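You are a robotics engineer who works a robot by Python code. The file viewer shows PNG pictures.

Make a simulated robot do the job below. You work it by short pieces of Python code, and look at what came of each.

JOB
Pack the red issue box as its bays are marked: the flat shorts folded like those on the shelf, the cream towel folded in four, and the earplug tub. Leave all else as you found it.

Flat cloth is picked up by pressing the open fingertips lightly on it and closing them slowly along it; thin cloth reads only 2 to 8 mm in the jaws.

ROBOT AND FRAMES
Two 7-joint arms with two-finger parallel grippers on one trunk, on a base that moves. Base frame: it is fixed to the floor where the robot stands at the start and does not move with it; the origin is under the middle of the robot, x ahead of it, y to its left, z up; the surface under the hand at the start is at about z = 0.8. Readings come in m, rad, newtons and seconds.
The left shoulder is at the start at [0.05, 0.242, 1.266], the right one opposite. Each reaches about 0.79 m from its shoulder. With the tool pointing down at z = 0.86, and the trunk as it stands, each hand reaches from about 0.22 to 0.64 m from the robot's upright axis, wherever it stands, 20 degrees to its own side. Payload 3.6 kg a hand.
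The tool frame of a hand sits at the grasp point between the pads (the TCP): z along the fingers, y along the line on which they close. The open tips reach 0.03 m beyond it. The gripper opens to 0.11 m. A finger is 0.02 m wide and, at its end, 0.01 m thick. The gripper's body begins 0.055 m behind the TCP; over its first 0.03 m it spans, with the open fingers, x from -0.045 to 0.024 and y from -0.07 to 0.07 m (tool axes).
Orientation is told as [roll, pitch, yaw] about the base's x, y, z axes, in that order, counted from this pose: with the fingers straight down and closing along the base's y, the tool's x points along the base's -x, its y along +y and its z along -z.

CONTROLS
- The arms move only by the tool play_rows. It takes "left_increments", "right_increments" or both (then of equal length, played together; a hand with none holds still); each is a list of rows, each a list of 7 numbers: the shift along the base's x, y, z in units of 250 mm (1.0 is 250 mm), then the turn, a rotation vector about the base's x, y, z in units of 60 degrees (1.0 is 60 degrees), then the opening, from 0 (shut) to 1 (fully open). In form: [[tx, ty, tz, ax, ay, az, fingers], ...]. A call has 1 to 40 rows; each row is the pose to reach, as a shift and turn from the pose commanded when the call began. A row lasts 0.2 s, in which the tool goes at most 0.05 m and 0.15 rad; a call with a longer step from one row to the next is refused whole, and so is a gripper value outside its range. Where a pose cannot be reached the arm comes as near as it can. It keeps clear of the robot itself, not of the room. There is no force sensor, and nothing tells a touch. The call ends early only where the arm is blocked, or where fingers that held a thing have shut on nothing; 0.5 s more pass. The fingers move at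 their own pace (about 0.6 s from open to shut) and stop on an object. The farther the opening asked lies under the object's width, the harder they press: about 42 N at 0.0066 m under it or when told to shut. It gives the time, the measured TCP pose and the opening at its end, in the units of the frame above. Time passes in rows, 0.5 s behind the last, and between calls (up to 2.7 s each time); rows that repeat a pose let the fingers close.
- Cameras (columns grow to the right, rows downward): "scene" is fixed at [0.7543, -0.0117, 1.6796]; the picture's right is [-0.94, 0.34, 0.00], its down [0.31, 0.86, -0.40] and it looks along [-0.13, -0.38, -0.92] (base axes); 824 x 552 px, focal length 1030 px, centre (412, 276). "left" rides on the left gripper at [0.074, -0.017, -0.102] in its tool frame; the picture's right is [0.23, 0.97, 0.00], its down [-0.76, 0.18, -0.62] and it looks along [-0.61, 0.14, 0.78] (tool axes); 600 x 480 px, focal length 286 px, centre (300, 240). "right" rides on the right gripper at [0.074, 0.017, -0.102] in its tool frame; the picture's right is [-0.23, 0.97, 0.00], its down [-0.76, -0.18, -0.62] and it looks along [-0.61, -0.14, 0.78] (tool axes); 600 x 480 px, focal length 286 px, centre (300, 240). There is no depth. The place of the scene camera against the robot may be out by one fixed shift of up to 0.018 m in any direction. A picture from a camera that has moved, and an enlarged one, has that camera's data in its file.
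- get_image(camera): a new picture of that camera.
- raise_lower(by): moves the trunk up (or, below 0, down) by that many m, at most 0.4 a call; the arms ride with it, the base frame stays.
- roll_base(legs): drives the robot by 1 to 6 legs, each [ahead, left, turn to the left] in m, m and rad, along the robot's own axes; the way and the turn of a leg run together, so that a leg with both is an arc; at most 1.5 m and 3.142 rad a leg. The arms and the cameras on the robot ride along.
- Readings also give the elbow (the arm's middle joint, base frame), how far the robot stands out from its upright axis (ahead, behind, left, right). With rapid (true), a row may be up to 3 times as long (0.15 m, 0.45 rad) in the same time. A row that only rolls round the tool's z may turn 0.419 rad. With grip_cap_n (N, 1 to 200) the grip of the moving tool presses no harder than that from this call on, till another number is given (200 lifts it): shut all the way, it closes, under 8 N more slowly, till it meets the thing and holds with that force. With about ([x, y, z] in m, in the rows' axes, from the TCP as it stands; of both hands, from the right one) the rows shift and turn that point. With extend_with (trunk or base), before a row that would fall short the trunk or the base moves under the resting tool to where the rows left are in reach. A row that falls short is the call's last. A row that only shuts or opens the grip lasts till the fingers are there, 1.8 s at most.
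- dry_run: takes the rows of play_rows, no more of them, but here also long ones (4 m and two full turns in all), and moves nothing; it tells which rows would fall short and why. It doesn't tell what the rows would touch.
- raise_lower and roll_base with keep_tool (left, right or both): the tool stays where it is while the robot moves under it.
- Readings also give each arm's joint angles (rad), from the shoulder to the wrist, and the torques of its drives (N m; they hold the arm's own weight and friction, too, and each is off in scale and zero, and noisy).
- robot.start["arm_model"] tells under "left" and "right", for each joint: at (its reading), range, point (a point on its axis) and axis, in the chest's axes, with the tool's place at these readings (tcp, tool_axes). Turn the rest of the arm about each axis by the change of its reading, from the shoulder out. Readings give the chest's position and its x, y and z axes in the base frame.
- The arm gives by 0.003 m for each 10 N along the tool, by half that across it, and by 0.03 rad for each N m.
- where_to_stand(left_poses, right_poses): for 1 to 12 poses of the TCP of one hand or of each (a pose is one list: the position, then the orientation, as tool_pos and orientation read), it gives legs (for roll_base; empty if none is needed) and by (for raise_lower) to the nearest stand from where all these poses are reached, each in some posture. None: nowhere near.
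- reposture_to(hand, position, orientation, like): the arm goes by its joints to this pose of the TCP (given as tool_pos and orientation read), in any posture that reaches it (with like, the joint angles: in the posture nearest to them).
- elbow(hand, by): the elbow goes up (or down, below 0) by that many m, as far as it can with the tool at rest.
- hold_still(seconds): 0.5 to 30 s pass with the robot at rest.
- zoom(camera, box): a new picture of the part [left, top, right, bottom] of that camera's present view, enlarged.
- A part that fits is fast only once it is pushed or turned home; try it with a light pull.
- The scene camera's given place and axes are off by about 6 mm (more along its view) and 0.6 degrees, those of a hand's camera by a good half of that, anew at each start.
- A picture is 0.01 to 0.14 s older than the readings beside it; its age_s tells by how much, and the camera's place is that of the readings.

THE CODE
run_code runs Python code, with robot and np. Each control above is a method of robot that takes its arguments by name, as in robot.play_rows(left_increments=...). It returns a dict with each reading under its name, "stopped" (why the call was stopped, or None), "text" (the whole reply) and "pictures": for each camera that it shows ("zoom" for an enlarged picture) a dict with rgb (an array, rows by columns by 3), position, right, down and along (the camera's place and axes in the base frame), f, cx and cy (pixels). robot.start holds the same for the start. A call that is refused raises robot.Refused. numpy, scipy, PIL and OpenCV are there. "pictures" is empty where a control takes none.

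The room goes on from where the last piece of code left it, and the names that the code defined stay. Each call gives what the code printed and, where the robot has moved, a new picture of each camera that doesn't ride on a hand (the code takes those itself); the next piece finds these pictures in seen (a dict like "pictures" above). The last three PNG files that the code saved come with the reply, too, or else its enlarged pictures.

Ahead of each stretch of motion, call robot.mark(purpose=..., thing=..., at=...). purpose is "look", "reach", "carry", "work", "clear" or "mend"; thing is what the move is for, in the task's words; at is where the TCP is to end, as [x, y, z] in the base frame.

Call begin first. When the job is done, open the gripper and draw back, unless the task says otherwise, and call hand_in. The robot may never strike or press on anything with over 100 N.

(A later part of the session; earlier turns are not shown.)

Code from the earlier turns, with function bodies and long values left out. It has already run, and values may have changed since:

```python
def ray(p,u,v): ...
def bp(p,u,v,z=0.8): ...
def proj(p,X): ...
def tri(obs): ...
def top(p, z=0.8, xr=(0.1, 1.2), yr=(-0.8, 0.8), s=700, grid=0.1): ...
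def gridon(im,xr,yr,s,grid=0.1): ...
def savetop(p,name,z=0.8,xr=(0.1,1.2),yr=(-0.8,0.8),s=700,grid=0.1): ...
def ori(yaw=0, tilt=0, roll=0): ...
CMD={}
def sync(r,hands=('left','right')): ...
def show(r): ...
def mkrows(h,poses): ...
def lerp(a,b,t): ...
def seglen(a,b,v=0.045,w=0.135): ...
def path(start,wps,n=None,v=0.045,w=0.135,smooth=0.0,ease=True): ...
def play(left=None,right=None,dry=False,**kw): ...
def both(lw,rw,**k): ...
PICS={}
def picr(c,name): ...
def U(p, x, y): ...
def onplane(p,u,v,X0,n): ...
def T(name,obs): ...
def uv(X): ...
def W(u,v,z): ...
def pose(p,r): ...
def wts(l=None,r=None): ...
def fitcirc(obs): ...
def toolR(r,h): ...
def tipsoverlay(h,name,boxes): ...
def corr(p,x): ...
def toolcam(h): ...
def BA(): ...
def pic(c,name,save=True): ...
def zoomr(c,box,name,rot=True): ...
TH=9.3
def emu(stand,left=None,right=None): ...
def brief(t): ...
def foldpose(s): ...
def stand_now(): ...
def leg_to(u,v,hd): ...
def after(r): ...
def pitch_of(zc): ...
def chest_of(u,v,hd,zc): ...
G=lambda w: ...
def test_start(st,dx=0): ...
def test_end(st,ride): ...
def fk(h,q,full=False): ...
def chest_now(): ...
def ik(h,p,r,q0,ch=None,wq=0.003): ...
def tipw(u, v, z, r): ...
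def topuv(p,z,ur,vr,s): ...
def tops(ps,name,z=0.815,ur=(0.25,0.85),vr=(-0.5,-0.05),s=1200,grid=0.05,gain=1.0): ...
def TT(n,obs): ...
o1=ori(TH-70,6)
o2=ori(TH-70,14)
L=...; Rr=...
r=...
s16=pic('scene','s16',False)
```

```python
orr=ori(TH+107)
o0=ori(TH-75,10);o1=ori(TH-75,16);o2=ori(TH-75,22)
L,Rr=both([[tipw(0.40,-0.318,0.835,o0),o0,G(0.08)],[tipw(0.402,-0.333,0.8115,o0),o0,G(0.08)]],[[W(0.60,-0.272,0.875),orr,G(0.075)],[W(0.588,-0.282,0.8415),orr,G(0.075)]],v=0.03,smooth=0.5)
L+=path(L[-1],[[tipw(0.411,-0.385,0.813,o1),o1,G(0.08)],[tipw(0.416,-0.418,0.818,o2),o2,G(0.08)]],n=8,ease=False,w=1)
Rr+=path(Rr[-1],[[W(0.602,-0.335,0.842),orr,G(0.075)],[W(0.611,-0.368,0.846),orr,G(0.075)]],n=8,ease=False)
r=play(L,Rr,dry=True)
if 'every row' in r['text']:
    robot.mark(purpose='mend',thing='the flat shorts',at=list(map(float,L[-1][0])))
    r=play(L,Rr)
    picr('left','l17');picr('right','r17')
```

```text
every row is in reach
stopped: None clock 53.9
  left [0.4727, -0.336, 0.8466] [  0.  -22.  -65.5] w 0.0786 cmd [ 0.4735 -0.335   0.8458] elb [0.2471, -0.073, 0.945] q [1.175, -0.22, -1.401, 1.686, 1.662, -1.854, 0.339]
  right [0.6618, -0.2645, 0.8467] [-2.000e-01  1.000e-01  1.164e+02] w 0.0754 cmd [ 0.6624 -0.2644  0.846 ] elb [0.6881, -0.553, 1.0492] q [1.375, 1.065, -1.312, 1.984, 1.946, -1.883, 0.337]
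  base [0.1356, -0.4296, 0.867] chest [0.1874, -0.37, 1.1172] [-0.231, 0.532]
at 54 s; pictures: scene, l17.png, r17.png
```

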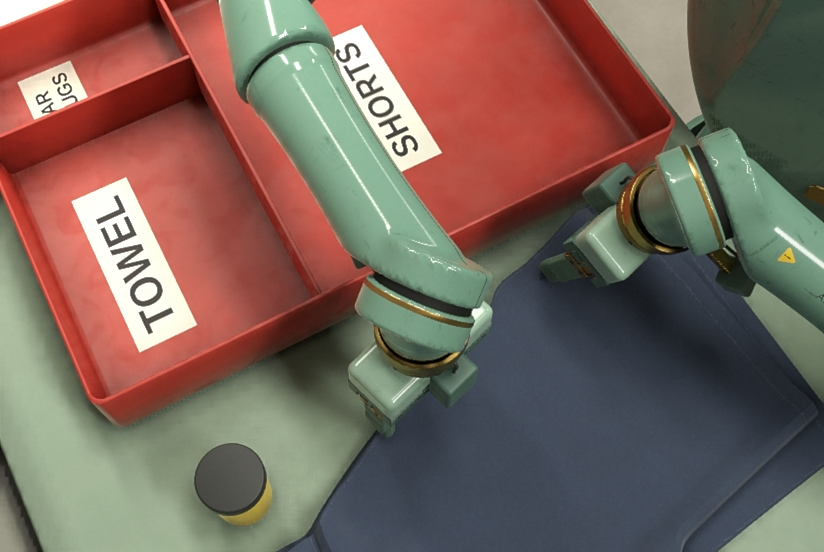

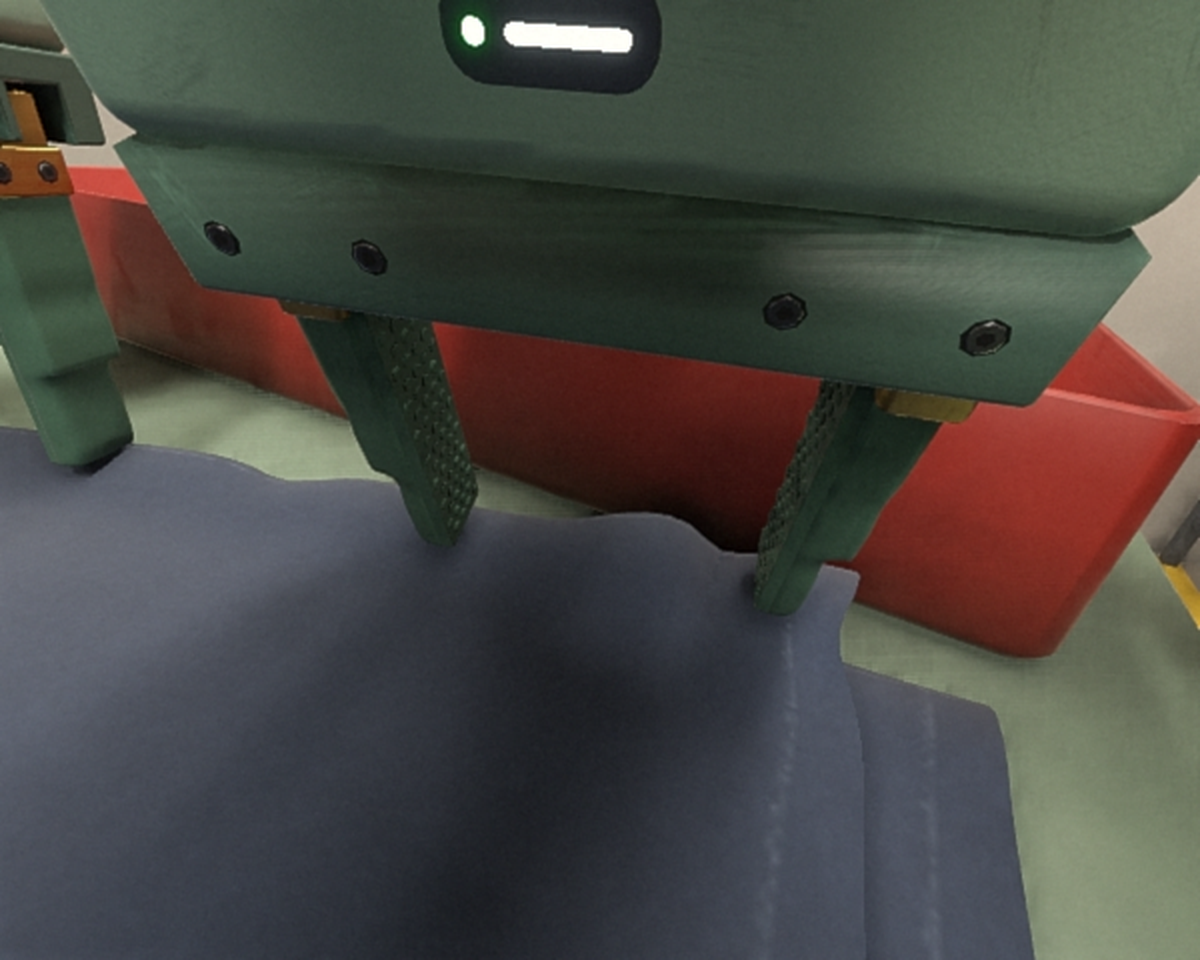

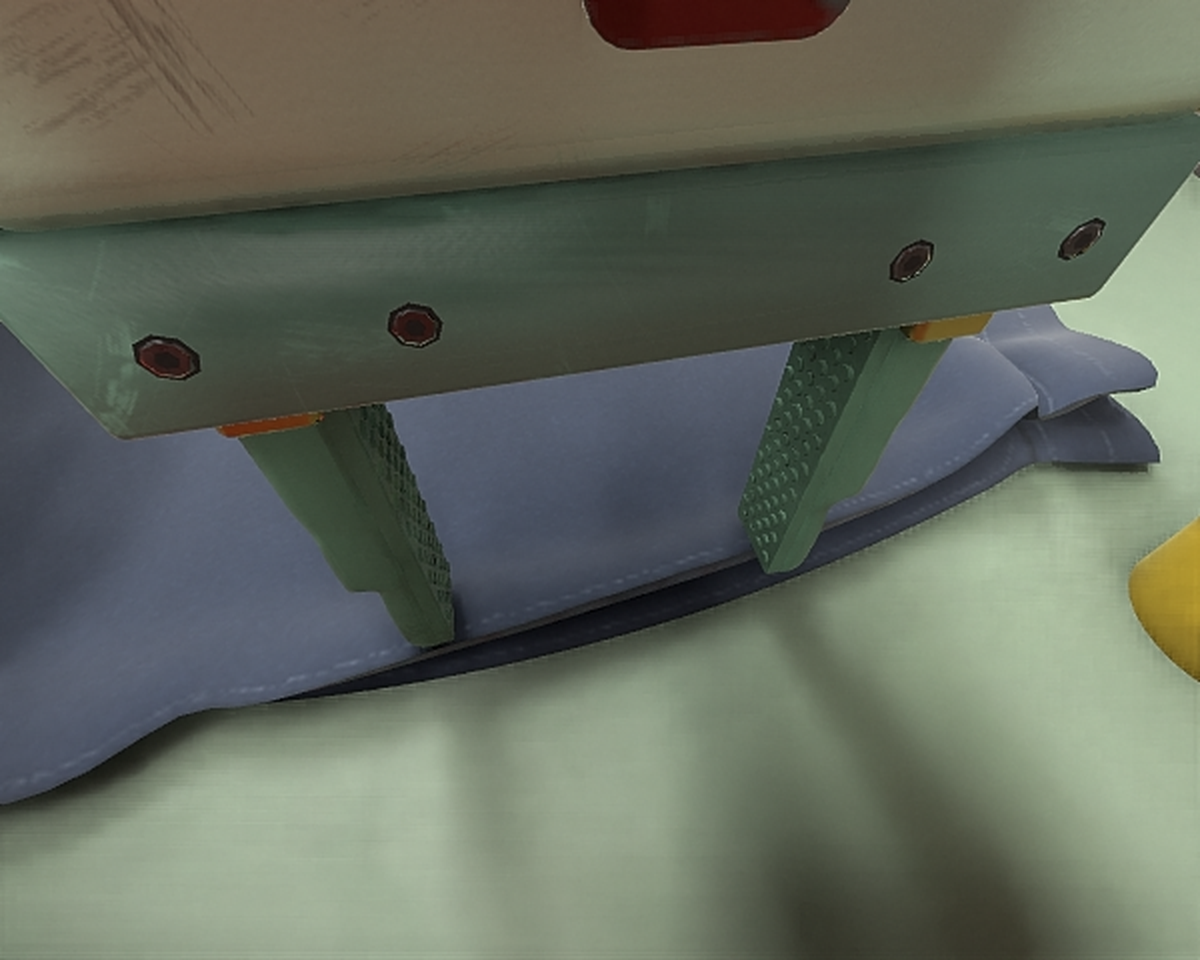

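```python
s0c,r1c,r2c,r0c=PICS['s0c'],PICS['r1c'],PICS['r2c'],PICS['r0c']
print('table right corner',uv(bp(*U(r1c,770,630),0.8)))
for n,o in dict(nl=(s0c,672,122),fl=(s0c,95,402),divl=(s0c,318,294),divm=(s0c,191,57),fm=(s0c,1,163),nr=U(r1c,735,611),divr=U(r1c,390,594),fr=U(r1c,222,585),divr2=U(r2c,1055,421),fm2=U(r1c,156,665),dm2=U(r1c,337,683)).items():
    print(n,[uv(bp(*o,z)) for z in (0.857,0.88)])
for n,o in dict(floor_dl=(s0c,316,299),floor_dm=(s0c,205,92),floor_nl=(s0c,640,141),floor_fl=(s0c,108,395),floor_fm=(s0c,18,173),floor_nr=U(r1c,727,658),floor_dr=U(r1c,407,637),floor_er=U(r1c,245,626)).items(): print(n,uv(bp(*o,0.804)))
TT('fl',[(s0c,95,402),U(PICS['l10'],44,273)]);TT('nl',[(s0c,672,122),U(PICS['r3c'],921,546)])
for st in [(0.02,-0.45,0,1.118),(0.0,-0.45,0,1.118),(0.02,-0.45,0,1.19),(0.04,-0.45,0,1.267)]:
    A=[[W(u,v,z),ori(TH-90,0),0] for u,v,z in [(0.531,-0.155,1.0),(0.531,-0.155,0.835),(0.531,-0.155,1.22),(0.60,-0.55,1.22),(0.60,-0.55,1.11),(0.35,-0.55,0.86)]]
    B=[[W(u,v-0.225,z),ori(TH+90,0),0] for u,v,z in [(0.531,-0.155,1.0),(0.531,-0.155,0.835),(0.531,-0.155,1.22),(0.60,-0.55,1.22),(0.60,-0.55,1.11),(0.35,-0.55,0.86)]]
    print(st,brief(emu(st,A,B)))
```

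```text
table right corner [ 0.251 -0.892  0.8  ]
nl [array([ 0.293, -0.472,  0.857]), array([ 0.306, -0.462,  0.88 ])]
fl [array([ 0.856, -0.474,  0.857]), array([ 0.853, -0.464,  0.88 ])]
divl [array([ 0.654, -0.473,  0.857]), array([ 0.657, -0.463,  0.88 ])]
divm [array([ 0.652, -0.747,  0.857]), array([ 0.655, -0.73 ,  0.88 ])]
fm [array([ 0.849, -0.723,  0.857]), array([ 0.846, -0.706,  0.88 ])]
nr [array([ 0.293, -0.863,  0.857]), array([ 0.295, -0.841,  0.88 ])]
divr [array([ 0.66 , -0.861,  0.857]), array([ 0.643, -0.84 ,  0.88 ])]
fr [array([ 0.867, -0.862,  0.857]), array([ 0.839, -0.84 ,  0.88 ])]
divr2 [array([ 0.648, -0.846,  0.857]), array([ 0.628, -0.814,  0.88 ])]
fm2 [array([ 0.855, -0.751,  0.857]), array([ 0.828, -0.735,  0.88 ])]
dm2 [array([ 0.659, -0.747,  0.857]), array([ 0.642, -0.731,  0.88 ])]
floor_dl [ 0.652 -0.491  0.804]
floor_dm [ 0.651 -0.742  0.804]
floor_nl [ 0.303 -0.49   0.804]
floor_fl [ 0.851 -0.496  0.804]
floor_fm [ 0.845 -0.743  0.804]
floor_nr [ 0.298 -0.848  0.804]
floor_dr [ 0.649 -0.848  0.804]
floor_er [ 0.853 -0.849  0.804]
fl [ 0.853 -0.466  0.878] [0.0006 0.0006]
nl [ 0.301 -0.462  0.874] [0.0031 0.0031]
(0.02, -0.45, 0, 1.118) left: row 3, 4, 5 (row 3: joint 5 at its end (1 is at the shoulder); short by 0.068 m and 0.0 rad; another posture of reaches the last pose | right: row 3, 4, 5 (row 3: joint 5 at its end (1 is at the shoulder); short by 0.036 m and 0.0 rad; another posture of reaches the last pose
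(0.0, -0.45, 0, 1.118) left: row 3, 4, 5, 6 (row 3: joint 5 at its end (1 is at the shoulder); short by 0.062 m and 0.0 rad; another posture of reaches the last pose | right: row 3, 4, 5 (row 3: joint 2, 5 at its end (1 is at the shoulder); short by 0.021 m and 0.0 rad; another posture of reaches the last pose
(0.02, -0.45, 0, 1.19) left: row 4, 5 (row 4: joint 2 at its end (1 is at the shoulder); short by 0.076 m and 0.0 rad; another posture of reaches the last pose
(0.04, -0.45, 0, 1.267) left: row 4, 5 (row 4: joint 2 at its end (1 is at the shoulder); short by 0.04 m and 0.0 rad; another posture of reaches the last pose
at 54 s; pictures: scene
```

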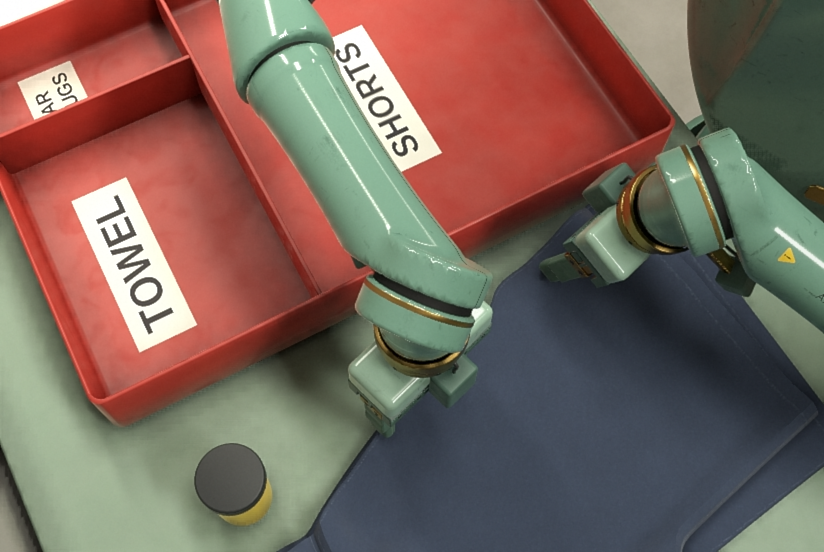

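```python
pts=[(0.531,-0.155,0.95),(0.531,-0.155,0.832),(0.531,-0.155,1.21),(0.58,-0.515,1.21),(0.58,-0.515,1.11),(0.35,-0.515,0.86)]
for st in [(0.04,-0.48,0,1.267),(0.06,-0.48,0,1.267),(0.04,-0.48,0,1.22),(0.04,-0.45,-8,1.24),(0.03,-0.46,-5,1.22),(0.05,-0.44,-8,1.267)]:
    A=[[W(u,v,z),ori(TH-90,0),0] for u,v,z in pts]
    B=[[W(u,v-0.225,z),ori(TH+90,0),0] for u,v,z in pts]
    print(st,brief(emu(st,A,B)))
```

```text
(0.04, -0.48, 0, 1.267) right: row 2 (row 2: joint 2 at its end (1 is at the shoulder); short by 0.019 m and 0.0 rad
(0.06, -0.48, 0, 1.267) OK
(0.04, -0.48, 0, 1.22) OK
(0.04, -0.45, -8, 1.24) right: row 2 (row 2: joint 2 at its end (1 is at the shoulder); short by 0.036 m and 0.0 rad
(0.03, -0.46, -5, 1.22) OK
(0.05, -0.44, -8, 1.267) right: row 2 (row 2: joint 2 at its end (1 is at the shoulder); short by 0.03 m and 0.0 rad
at 54 s; pictures: scene
```

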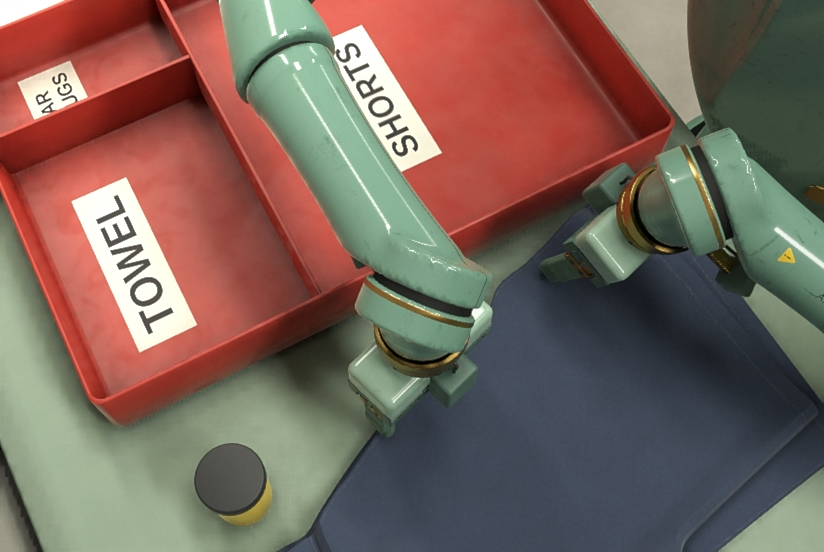

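```python
L,Rr=both([[W(0.416,-0.40,0.885),ori(TH-77,18),G(0.08)],[W(0.44,-0.27,0.95),ori(TH-85,5),G(0.07)],[W(0.52,-0.14,0.95),ori(TH-90,0),G(0.065)]],[[W(0.611,-0.37,0.89),ori(TH+105),G(0.075)],[W(0.60,-0.385,0.93),ori(TH+97),G(0.07)],[W(0.531,-0.39,0.94),ori(TH+90),G(0.065)]],smooth=1)
r=play(L,Rr,dry=True)
if 'every row' in r['text']:
    robot.mark(purpose='reach',thing='the flat shorts',at=list(map(float,L[-1][0])))
    r=play(L,Rr)
    after(robot.raise_lower(by=0.10,keep_tool='both'))
    after(robot.roll_base(legs=[leg_to(0.04,-0.47,0)],keep_tool='both'))
    picr('left','l18');picr('right','r18')
```

```text
every row is in reach
stopped: None clock 56.6
  left [0.5349, -0.0543, 0.9506] [  0.1  -0.1 -80.7] w 0.0666 cmd [ 0.5358 -0.0541  0.95  ] elb [0.258, -0.0071, 1.0679] q [1.604, -0.112, -1.164, 1.119, 2.091, -2.365, -0.255]
  right [0.5865, -0.2991, 0.9406] [-0.3 -0.1 99.5] w 0.0653 cmd [ 0.587  -0.2991  0.94  ] elb [0.6921, -0.5669, 1.1019] q [1.681, 1.14, -1.381, 2.327, 2.286, -2.053, 1.005]
  base [0.1356, -0.4296, 0.867] chest [0.1873, -0.37, 1.1177] [-0.231, 0.532]
stopped: None clock 58.6
  left [0.5351, -0.0552, 0.9495] [ -0.2  -0.1 -80.6] w 0.0666 cmd [ 0.5351 -0.0552  0.9495] elb [0.2463, -0.0641, 1.1249] q [1.349, -0.204, -1.145, 0.824, 1.689, -2.072, -0.653]
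  right [0.5869, -0.2991, 0.9397] [-0.1  0.  99.5] w 0.0653 cmd [ 0.5869 -0.2991  0.9397] elb [0.6672, -0.5759, 1.1551] q [1.325, 1.061, -1.436, 2.15, 1.892, -1.827, 0.792]
  base [0.1356, -0.4296, 0.867] chest [0.1653, -0.396, 1.217] [-0.331, 0.432]
  stand [ 0.0644 -0.4459 40.3754] L [ 0.519 -0.141  0.95 ] R [ 0.531 -0.39   0.94 ] [0.6, 0.28, 0.3, 0.57]
stopped: None clock 64.8
  left [0.5301, -0.0503, 0.9502] [  0.2   0.  -80. ] w 0.0666 cmd [ 0.5301 -0.0503  0.9502] elb [0.2631, 0.0608, 1.116] q [1.091, 0.969, -0.991, 1.752, 1.962, -2.079, -0.199]
  right [0.5847, -0.2945, 0.9407] [1.000e-01 2.000e-01 1.001e+02] w 0.0653 cmd [ 0.5847 -0.2945  0.9407] elb [0.5019, -0.5719, 1.1331] q [1.412, -0.106, -1.431, 1.119, 1.883, -1.951, 0.265]
  base [0.1158, -0.461, 0.173] chest [0.1599, -0.4493, 1.2168] [-0.33, 0.433]
  stand [ 0.0398 -0.4737  0.6122] L [ 0.515 -0.135  0.95 ] R [ 0.529 -0.385  0.941] [0.55, 0.31, 0.56, 0.3]
at 65 s; pictures: scene, l18.png, r18.png
```

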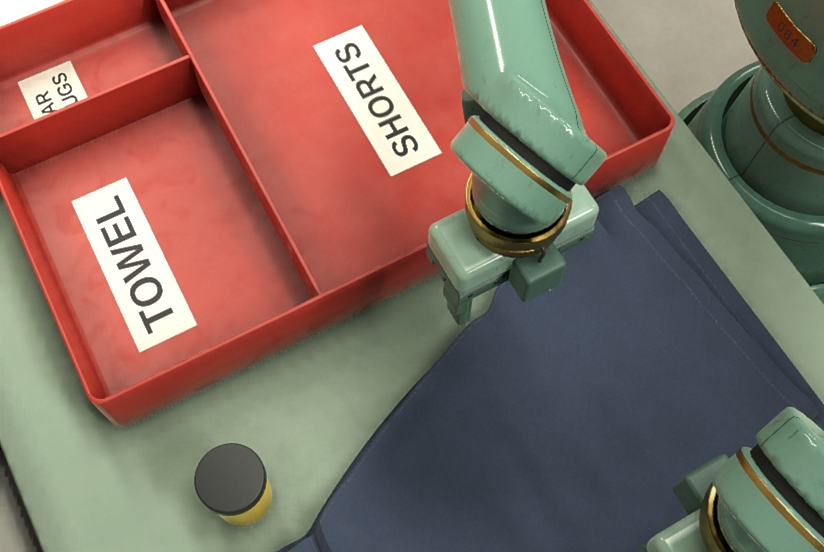

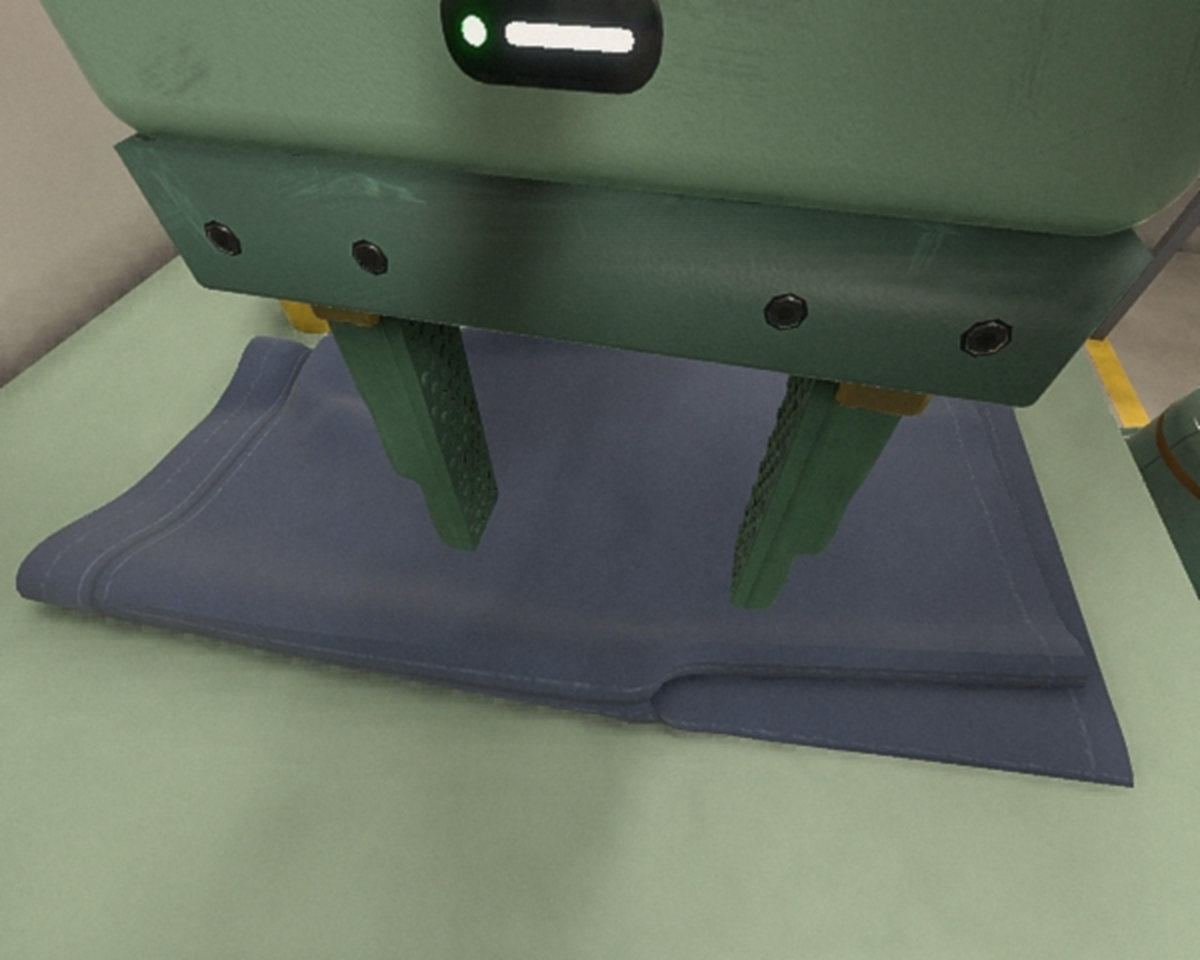

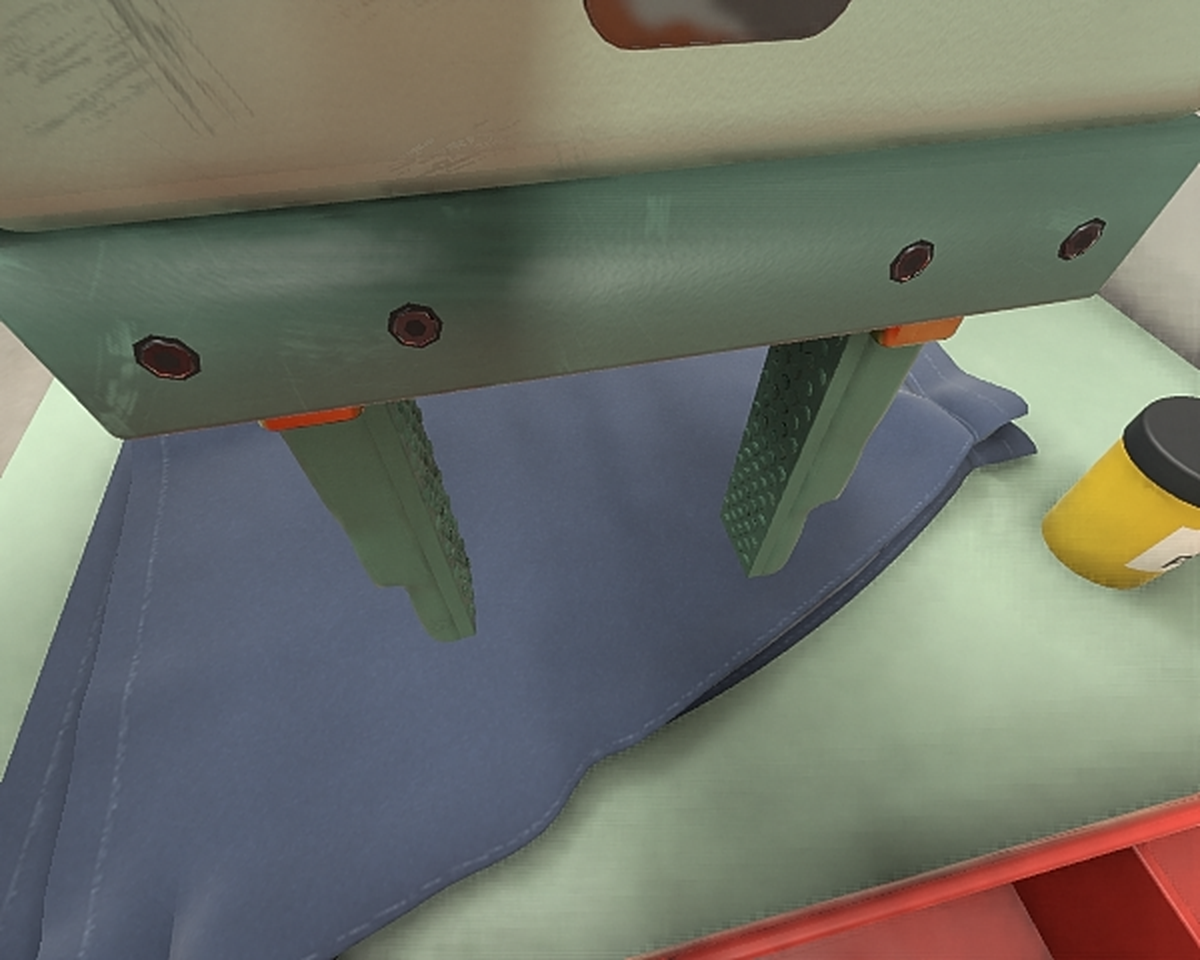

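```python
s18=pic('scene','s18',False)
tops([s18,PICS['l18'],PICS['r18']],'t.png',z=0.808,gain=1.4)
print(uv(bp(*U(PICS['l18'],1132,785),0.804)),uv(bp(*U(PICS['l18'],652,702),0.815)),uv(bp(*U(PICS['r18'],1037,452),0.808)))
```

```text
[ 0.311 -0.149  0.804] [ 0.496 -0.132  0.815] [ 0.782 -0.308  0.808]
at 65 s; pictures: t.png
```

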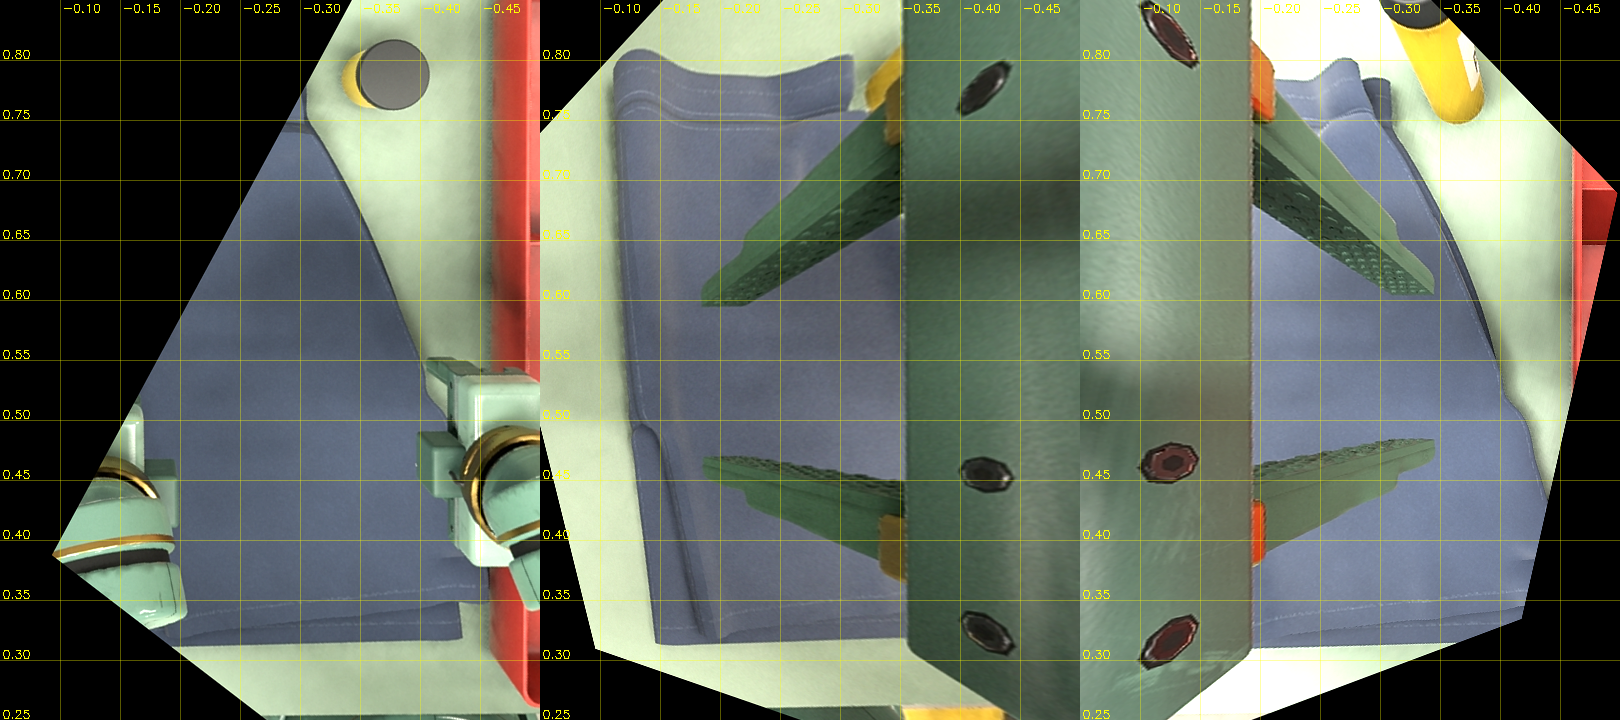

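```python
robot.mark(purpose='reach',thing='the flat shorts',at=list(map(float,W(0.532,-0.146,0.831))))
L,Rr=both([[W(0.531,-0.146,0.865),ori(TH-90),G(0.066)]],[[W(0.535,-0.374,0.865),ori(TH+90),G(0.066)]],v=0.035,ease=False)
L+=path(L[-1],[[W(0.531,-0.146,0.831),ori(TH-90),G(0.066)]],n=4);Rr+=path(Rr[-1],[[W(0.535,-0.374,0.832),ori(TH+90),G(0.066)]],n=4)
r=play(L,Rr)
picr('left','l19');picr('right','r19')
```

```text
stopped: None clock 66.9
  left [0.5484, -0.0592, 0.8364] [  0.3   0.  -80.9] w 0.0653 cmd [ 0.5476 -0.0583  0.831 ] elb [0.273, 0.027, 1.0599] q [0.902, 0.805, -0.984, 1.513, 1.621, -1.812, -0.454]
  right [0.5881, -0.2826, 0.8353] [-0.1 -0.1 99.6] w 0.0653 cmd [ 0.5884 -0.2826  0.832 ] elb [0.465, -0.5371, 1.0858] q [1.232, -0.241, -1.464, 0.782, 1.611, -1.682, -0.016]
  base [0.1158, -0.4611, 0.173] chest [0.1586, -0.4509, 1.2168] [-0.33, 0.433]
at 67 s; pictures: scene, l19.png, r19.png
```

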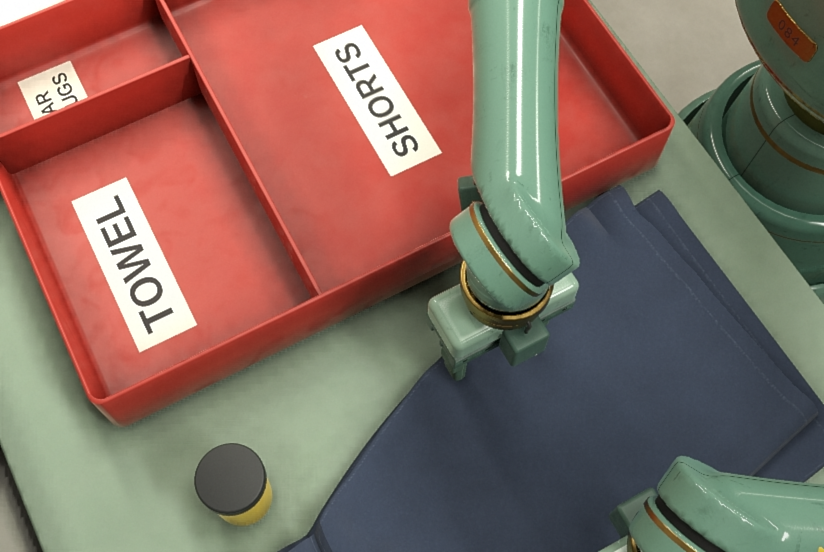

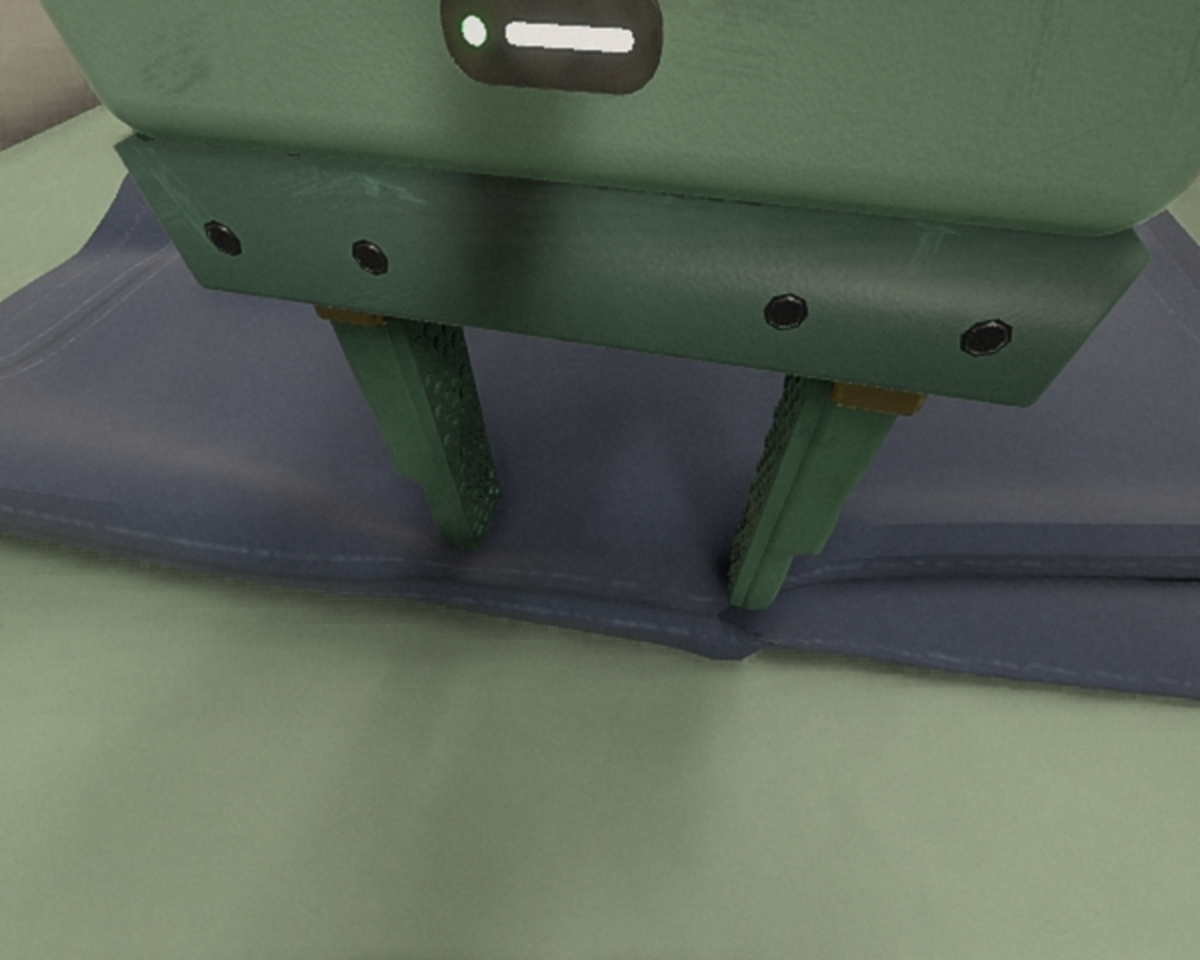

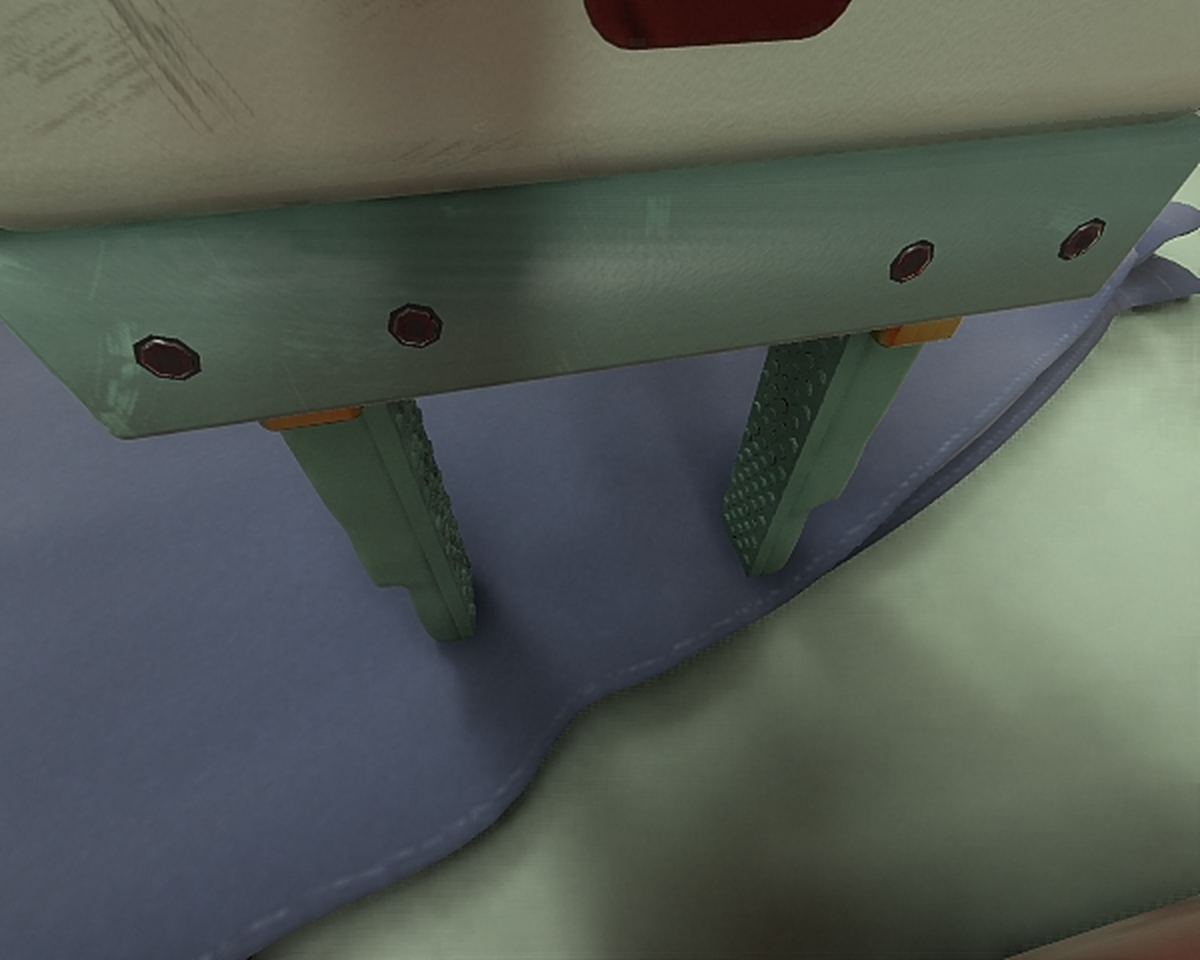

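```python
robot.mark(purpose='work',thing='the flat shorts',at=list(map(float,W(0.531,-0.146,0.832))))
L=path(CMD['left'],[[W(0.531,-0.146,0.832),ori(TH-90),0]],n=11,ease=False); Rr=path(CMD['right'],[[W(0.535,-0.374,0.8315),ori(TH+90),0]],n=11,ease=False)
r=play(L+L[-1:],Rr+Rr[-1:])
picr('left','l20');picr('right','r20')
```

```text
stopped: None clock 71.5
  left [0.548, -0.0598, 0.8374] [  0.4  -0.4 -80.7] w 0.0082 cmd [ 0.5476 -0.0583  0.832 ] elb [0.2728, 0.0281, 1.06] q [0.901, 0.808, -0.983, 1.518, 1.627, -1.808, -0.45]
  right [0.5883, -0.2804, 0.8386] [-0.4 -0.5 99.5] w 0.0078 cmd [ 0.5884 -0.2826  0.8315] elb [0.466, -0.5379, 1.0861] q [1.236, -0.236, -1.459, 0.796, 1.607, -1.682, -0.007]
  base [0.1158, -0.461, 0.175] chest [0.1581, -0.4507, 1.2168] [-0.33, 0.433]
at 72 s; pictures: scene, l20.png, r20.png
```

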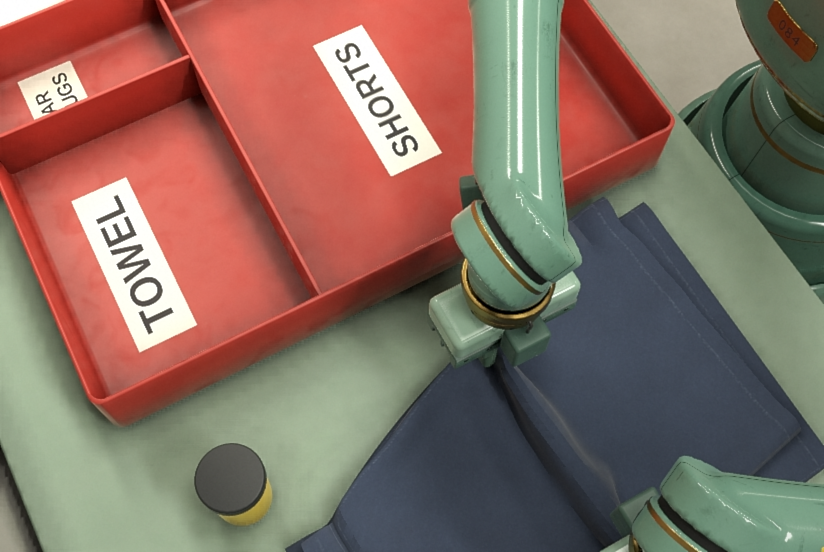

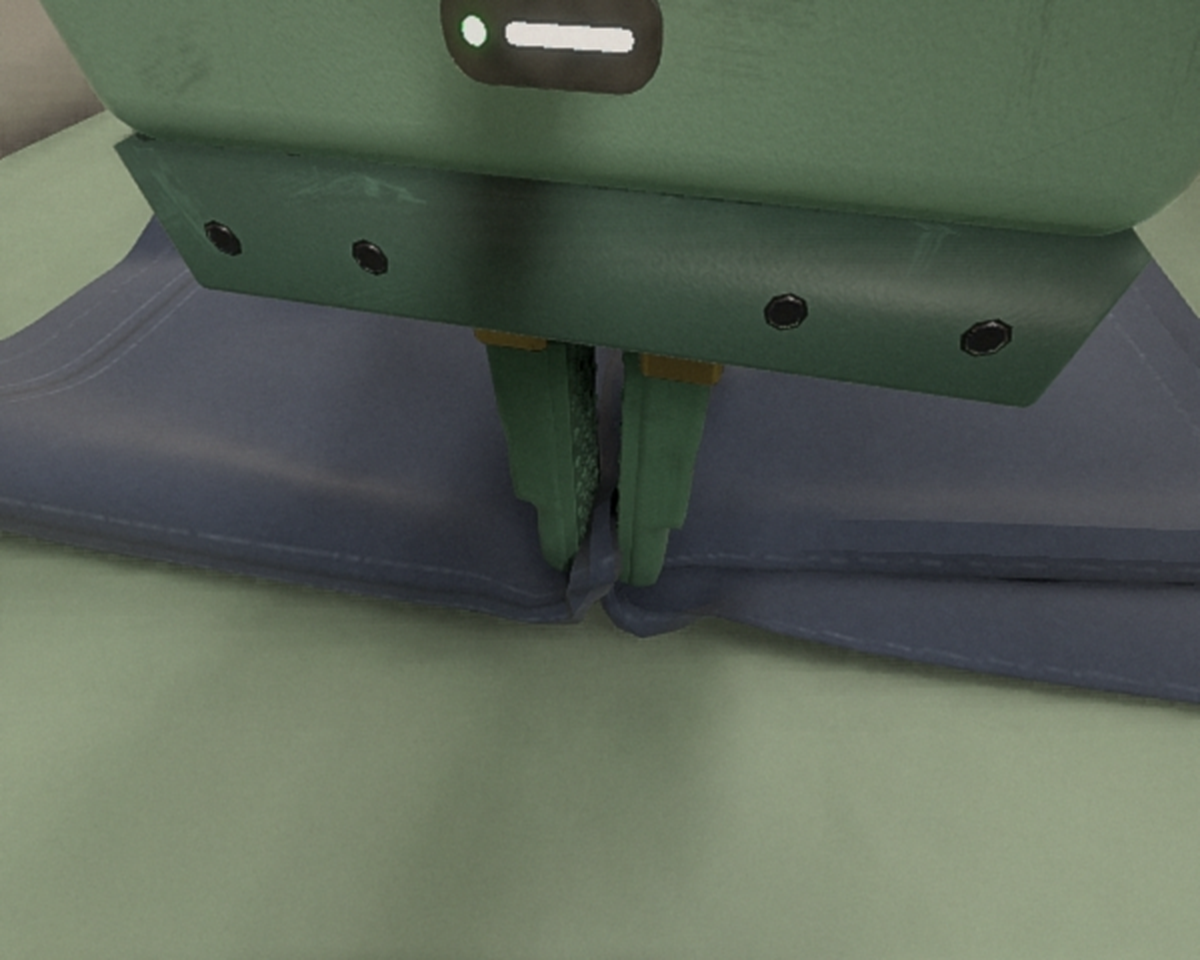

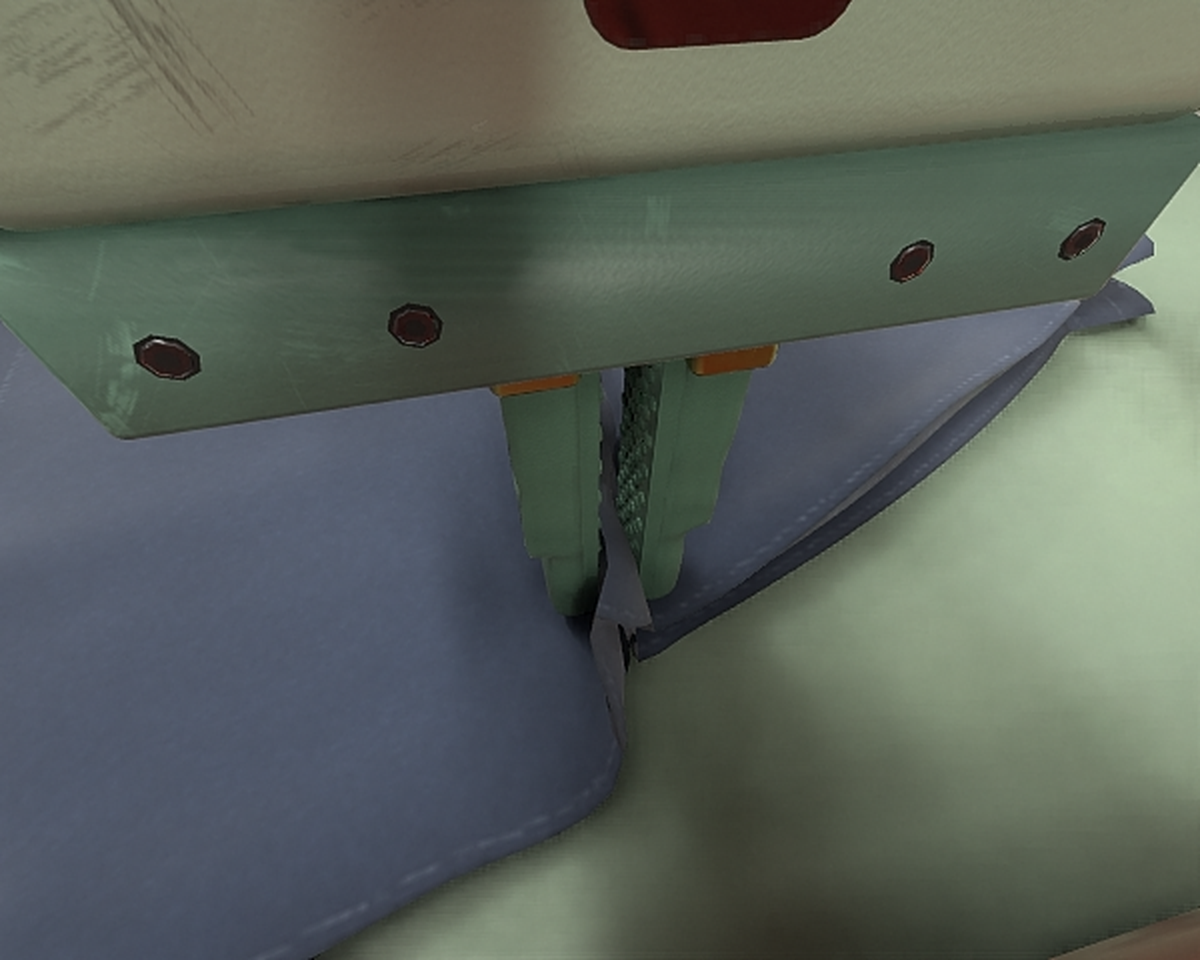

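```python
robot.mark(purpose='work',thing='the flat shorts',at=list(map(float,W(0.531,-0.146,0.96))))
L,Rr=both([[W(0.531,-0.146,0.96),ori(TH-90),0]],[[W(0.535,-0.374,0.96),ori(TH+90),0]],v=0.022)
r=play(L,Rr)
picr('left','l21');picr('right','r21')
```

```text
stopped: None clock 73.6
  left [0.5476, -0.0589, 0.9593] [  0.3  -0.5 -80.7] w 0.0074 cmd [ 0.5476 -0.0583  0.96  ] elb [0.2799, 0.0531, 1.119] q [1.147, 0.915, -1.016, 1.696, 1.983, -2.103, -0.197]
  right [0.5884, -0.2817, 0.9605] [ 0.3 -0.1 99.4] w 0.0077 cmd [ 0.5884 -0.2826  0.96  ] elb [0.4981, -0.557, 1.144] q [1.442, -0.155, -1.396, 1.049, 1.911, -1.991, 0.272]
  base [0.1158, -0.461, 0.175] chest [0.1596, -0.4495, 1.2171] [-0.33, 0.433]
at 74 s; pictures: scene, l21.png, r21.png
```

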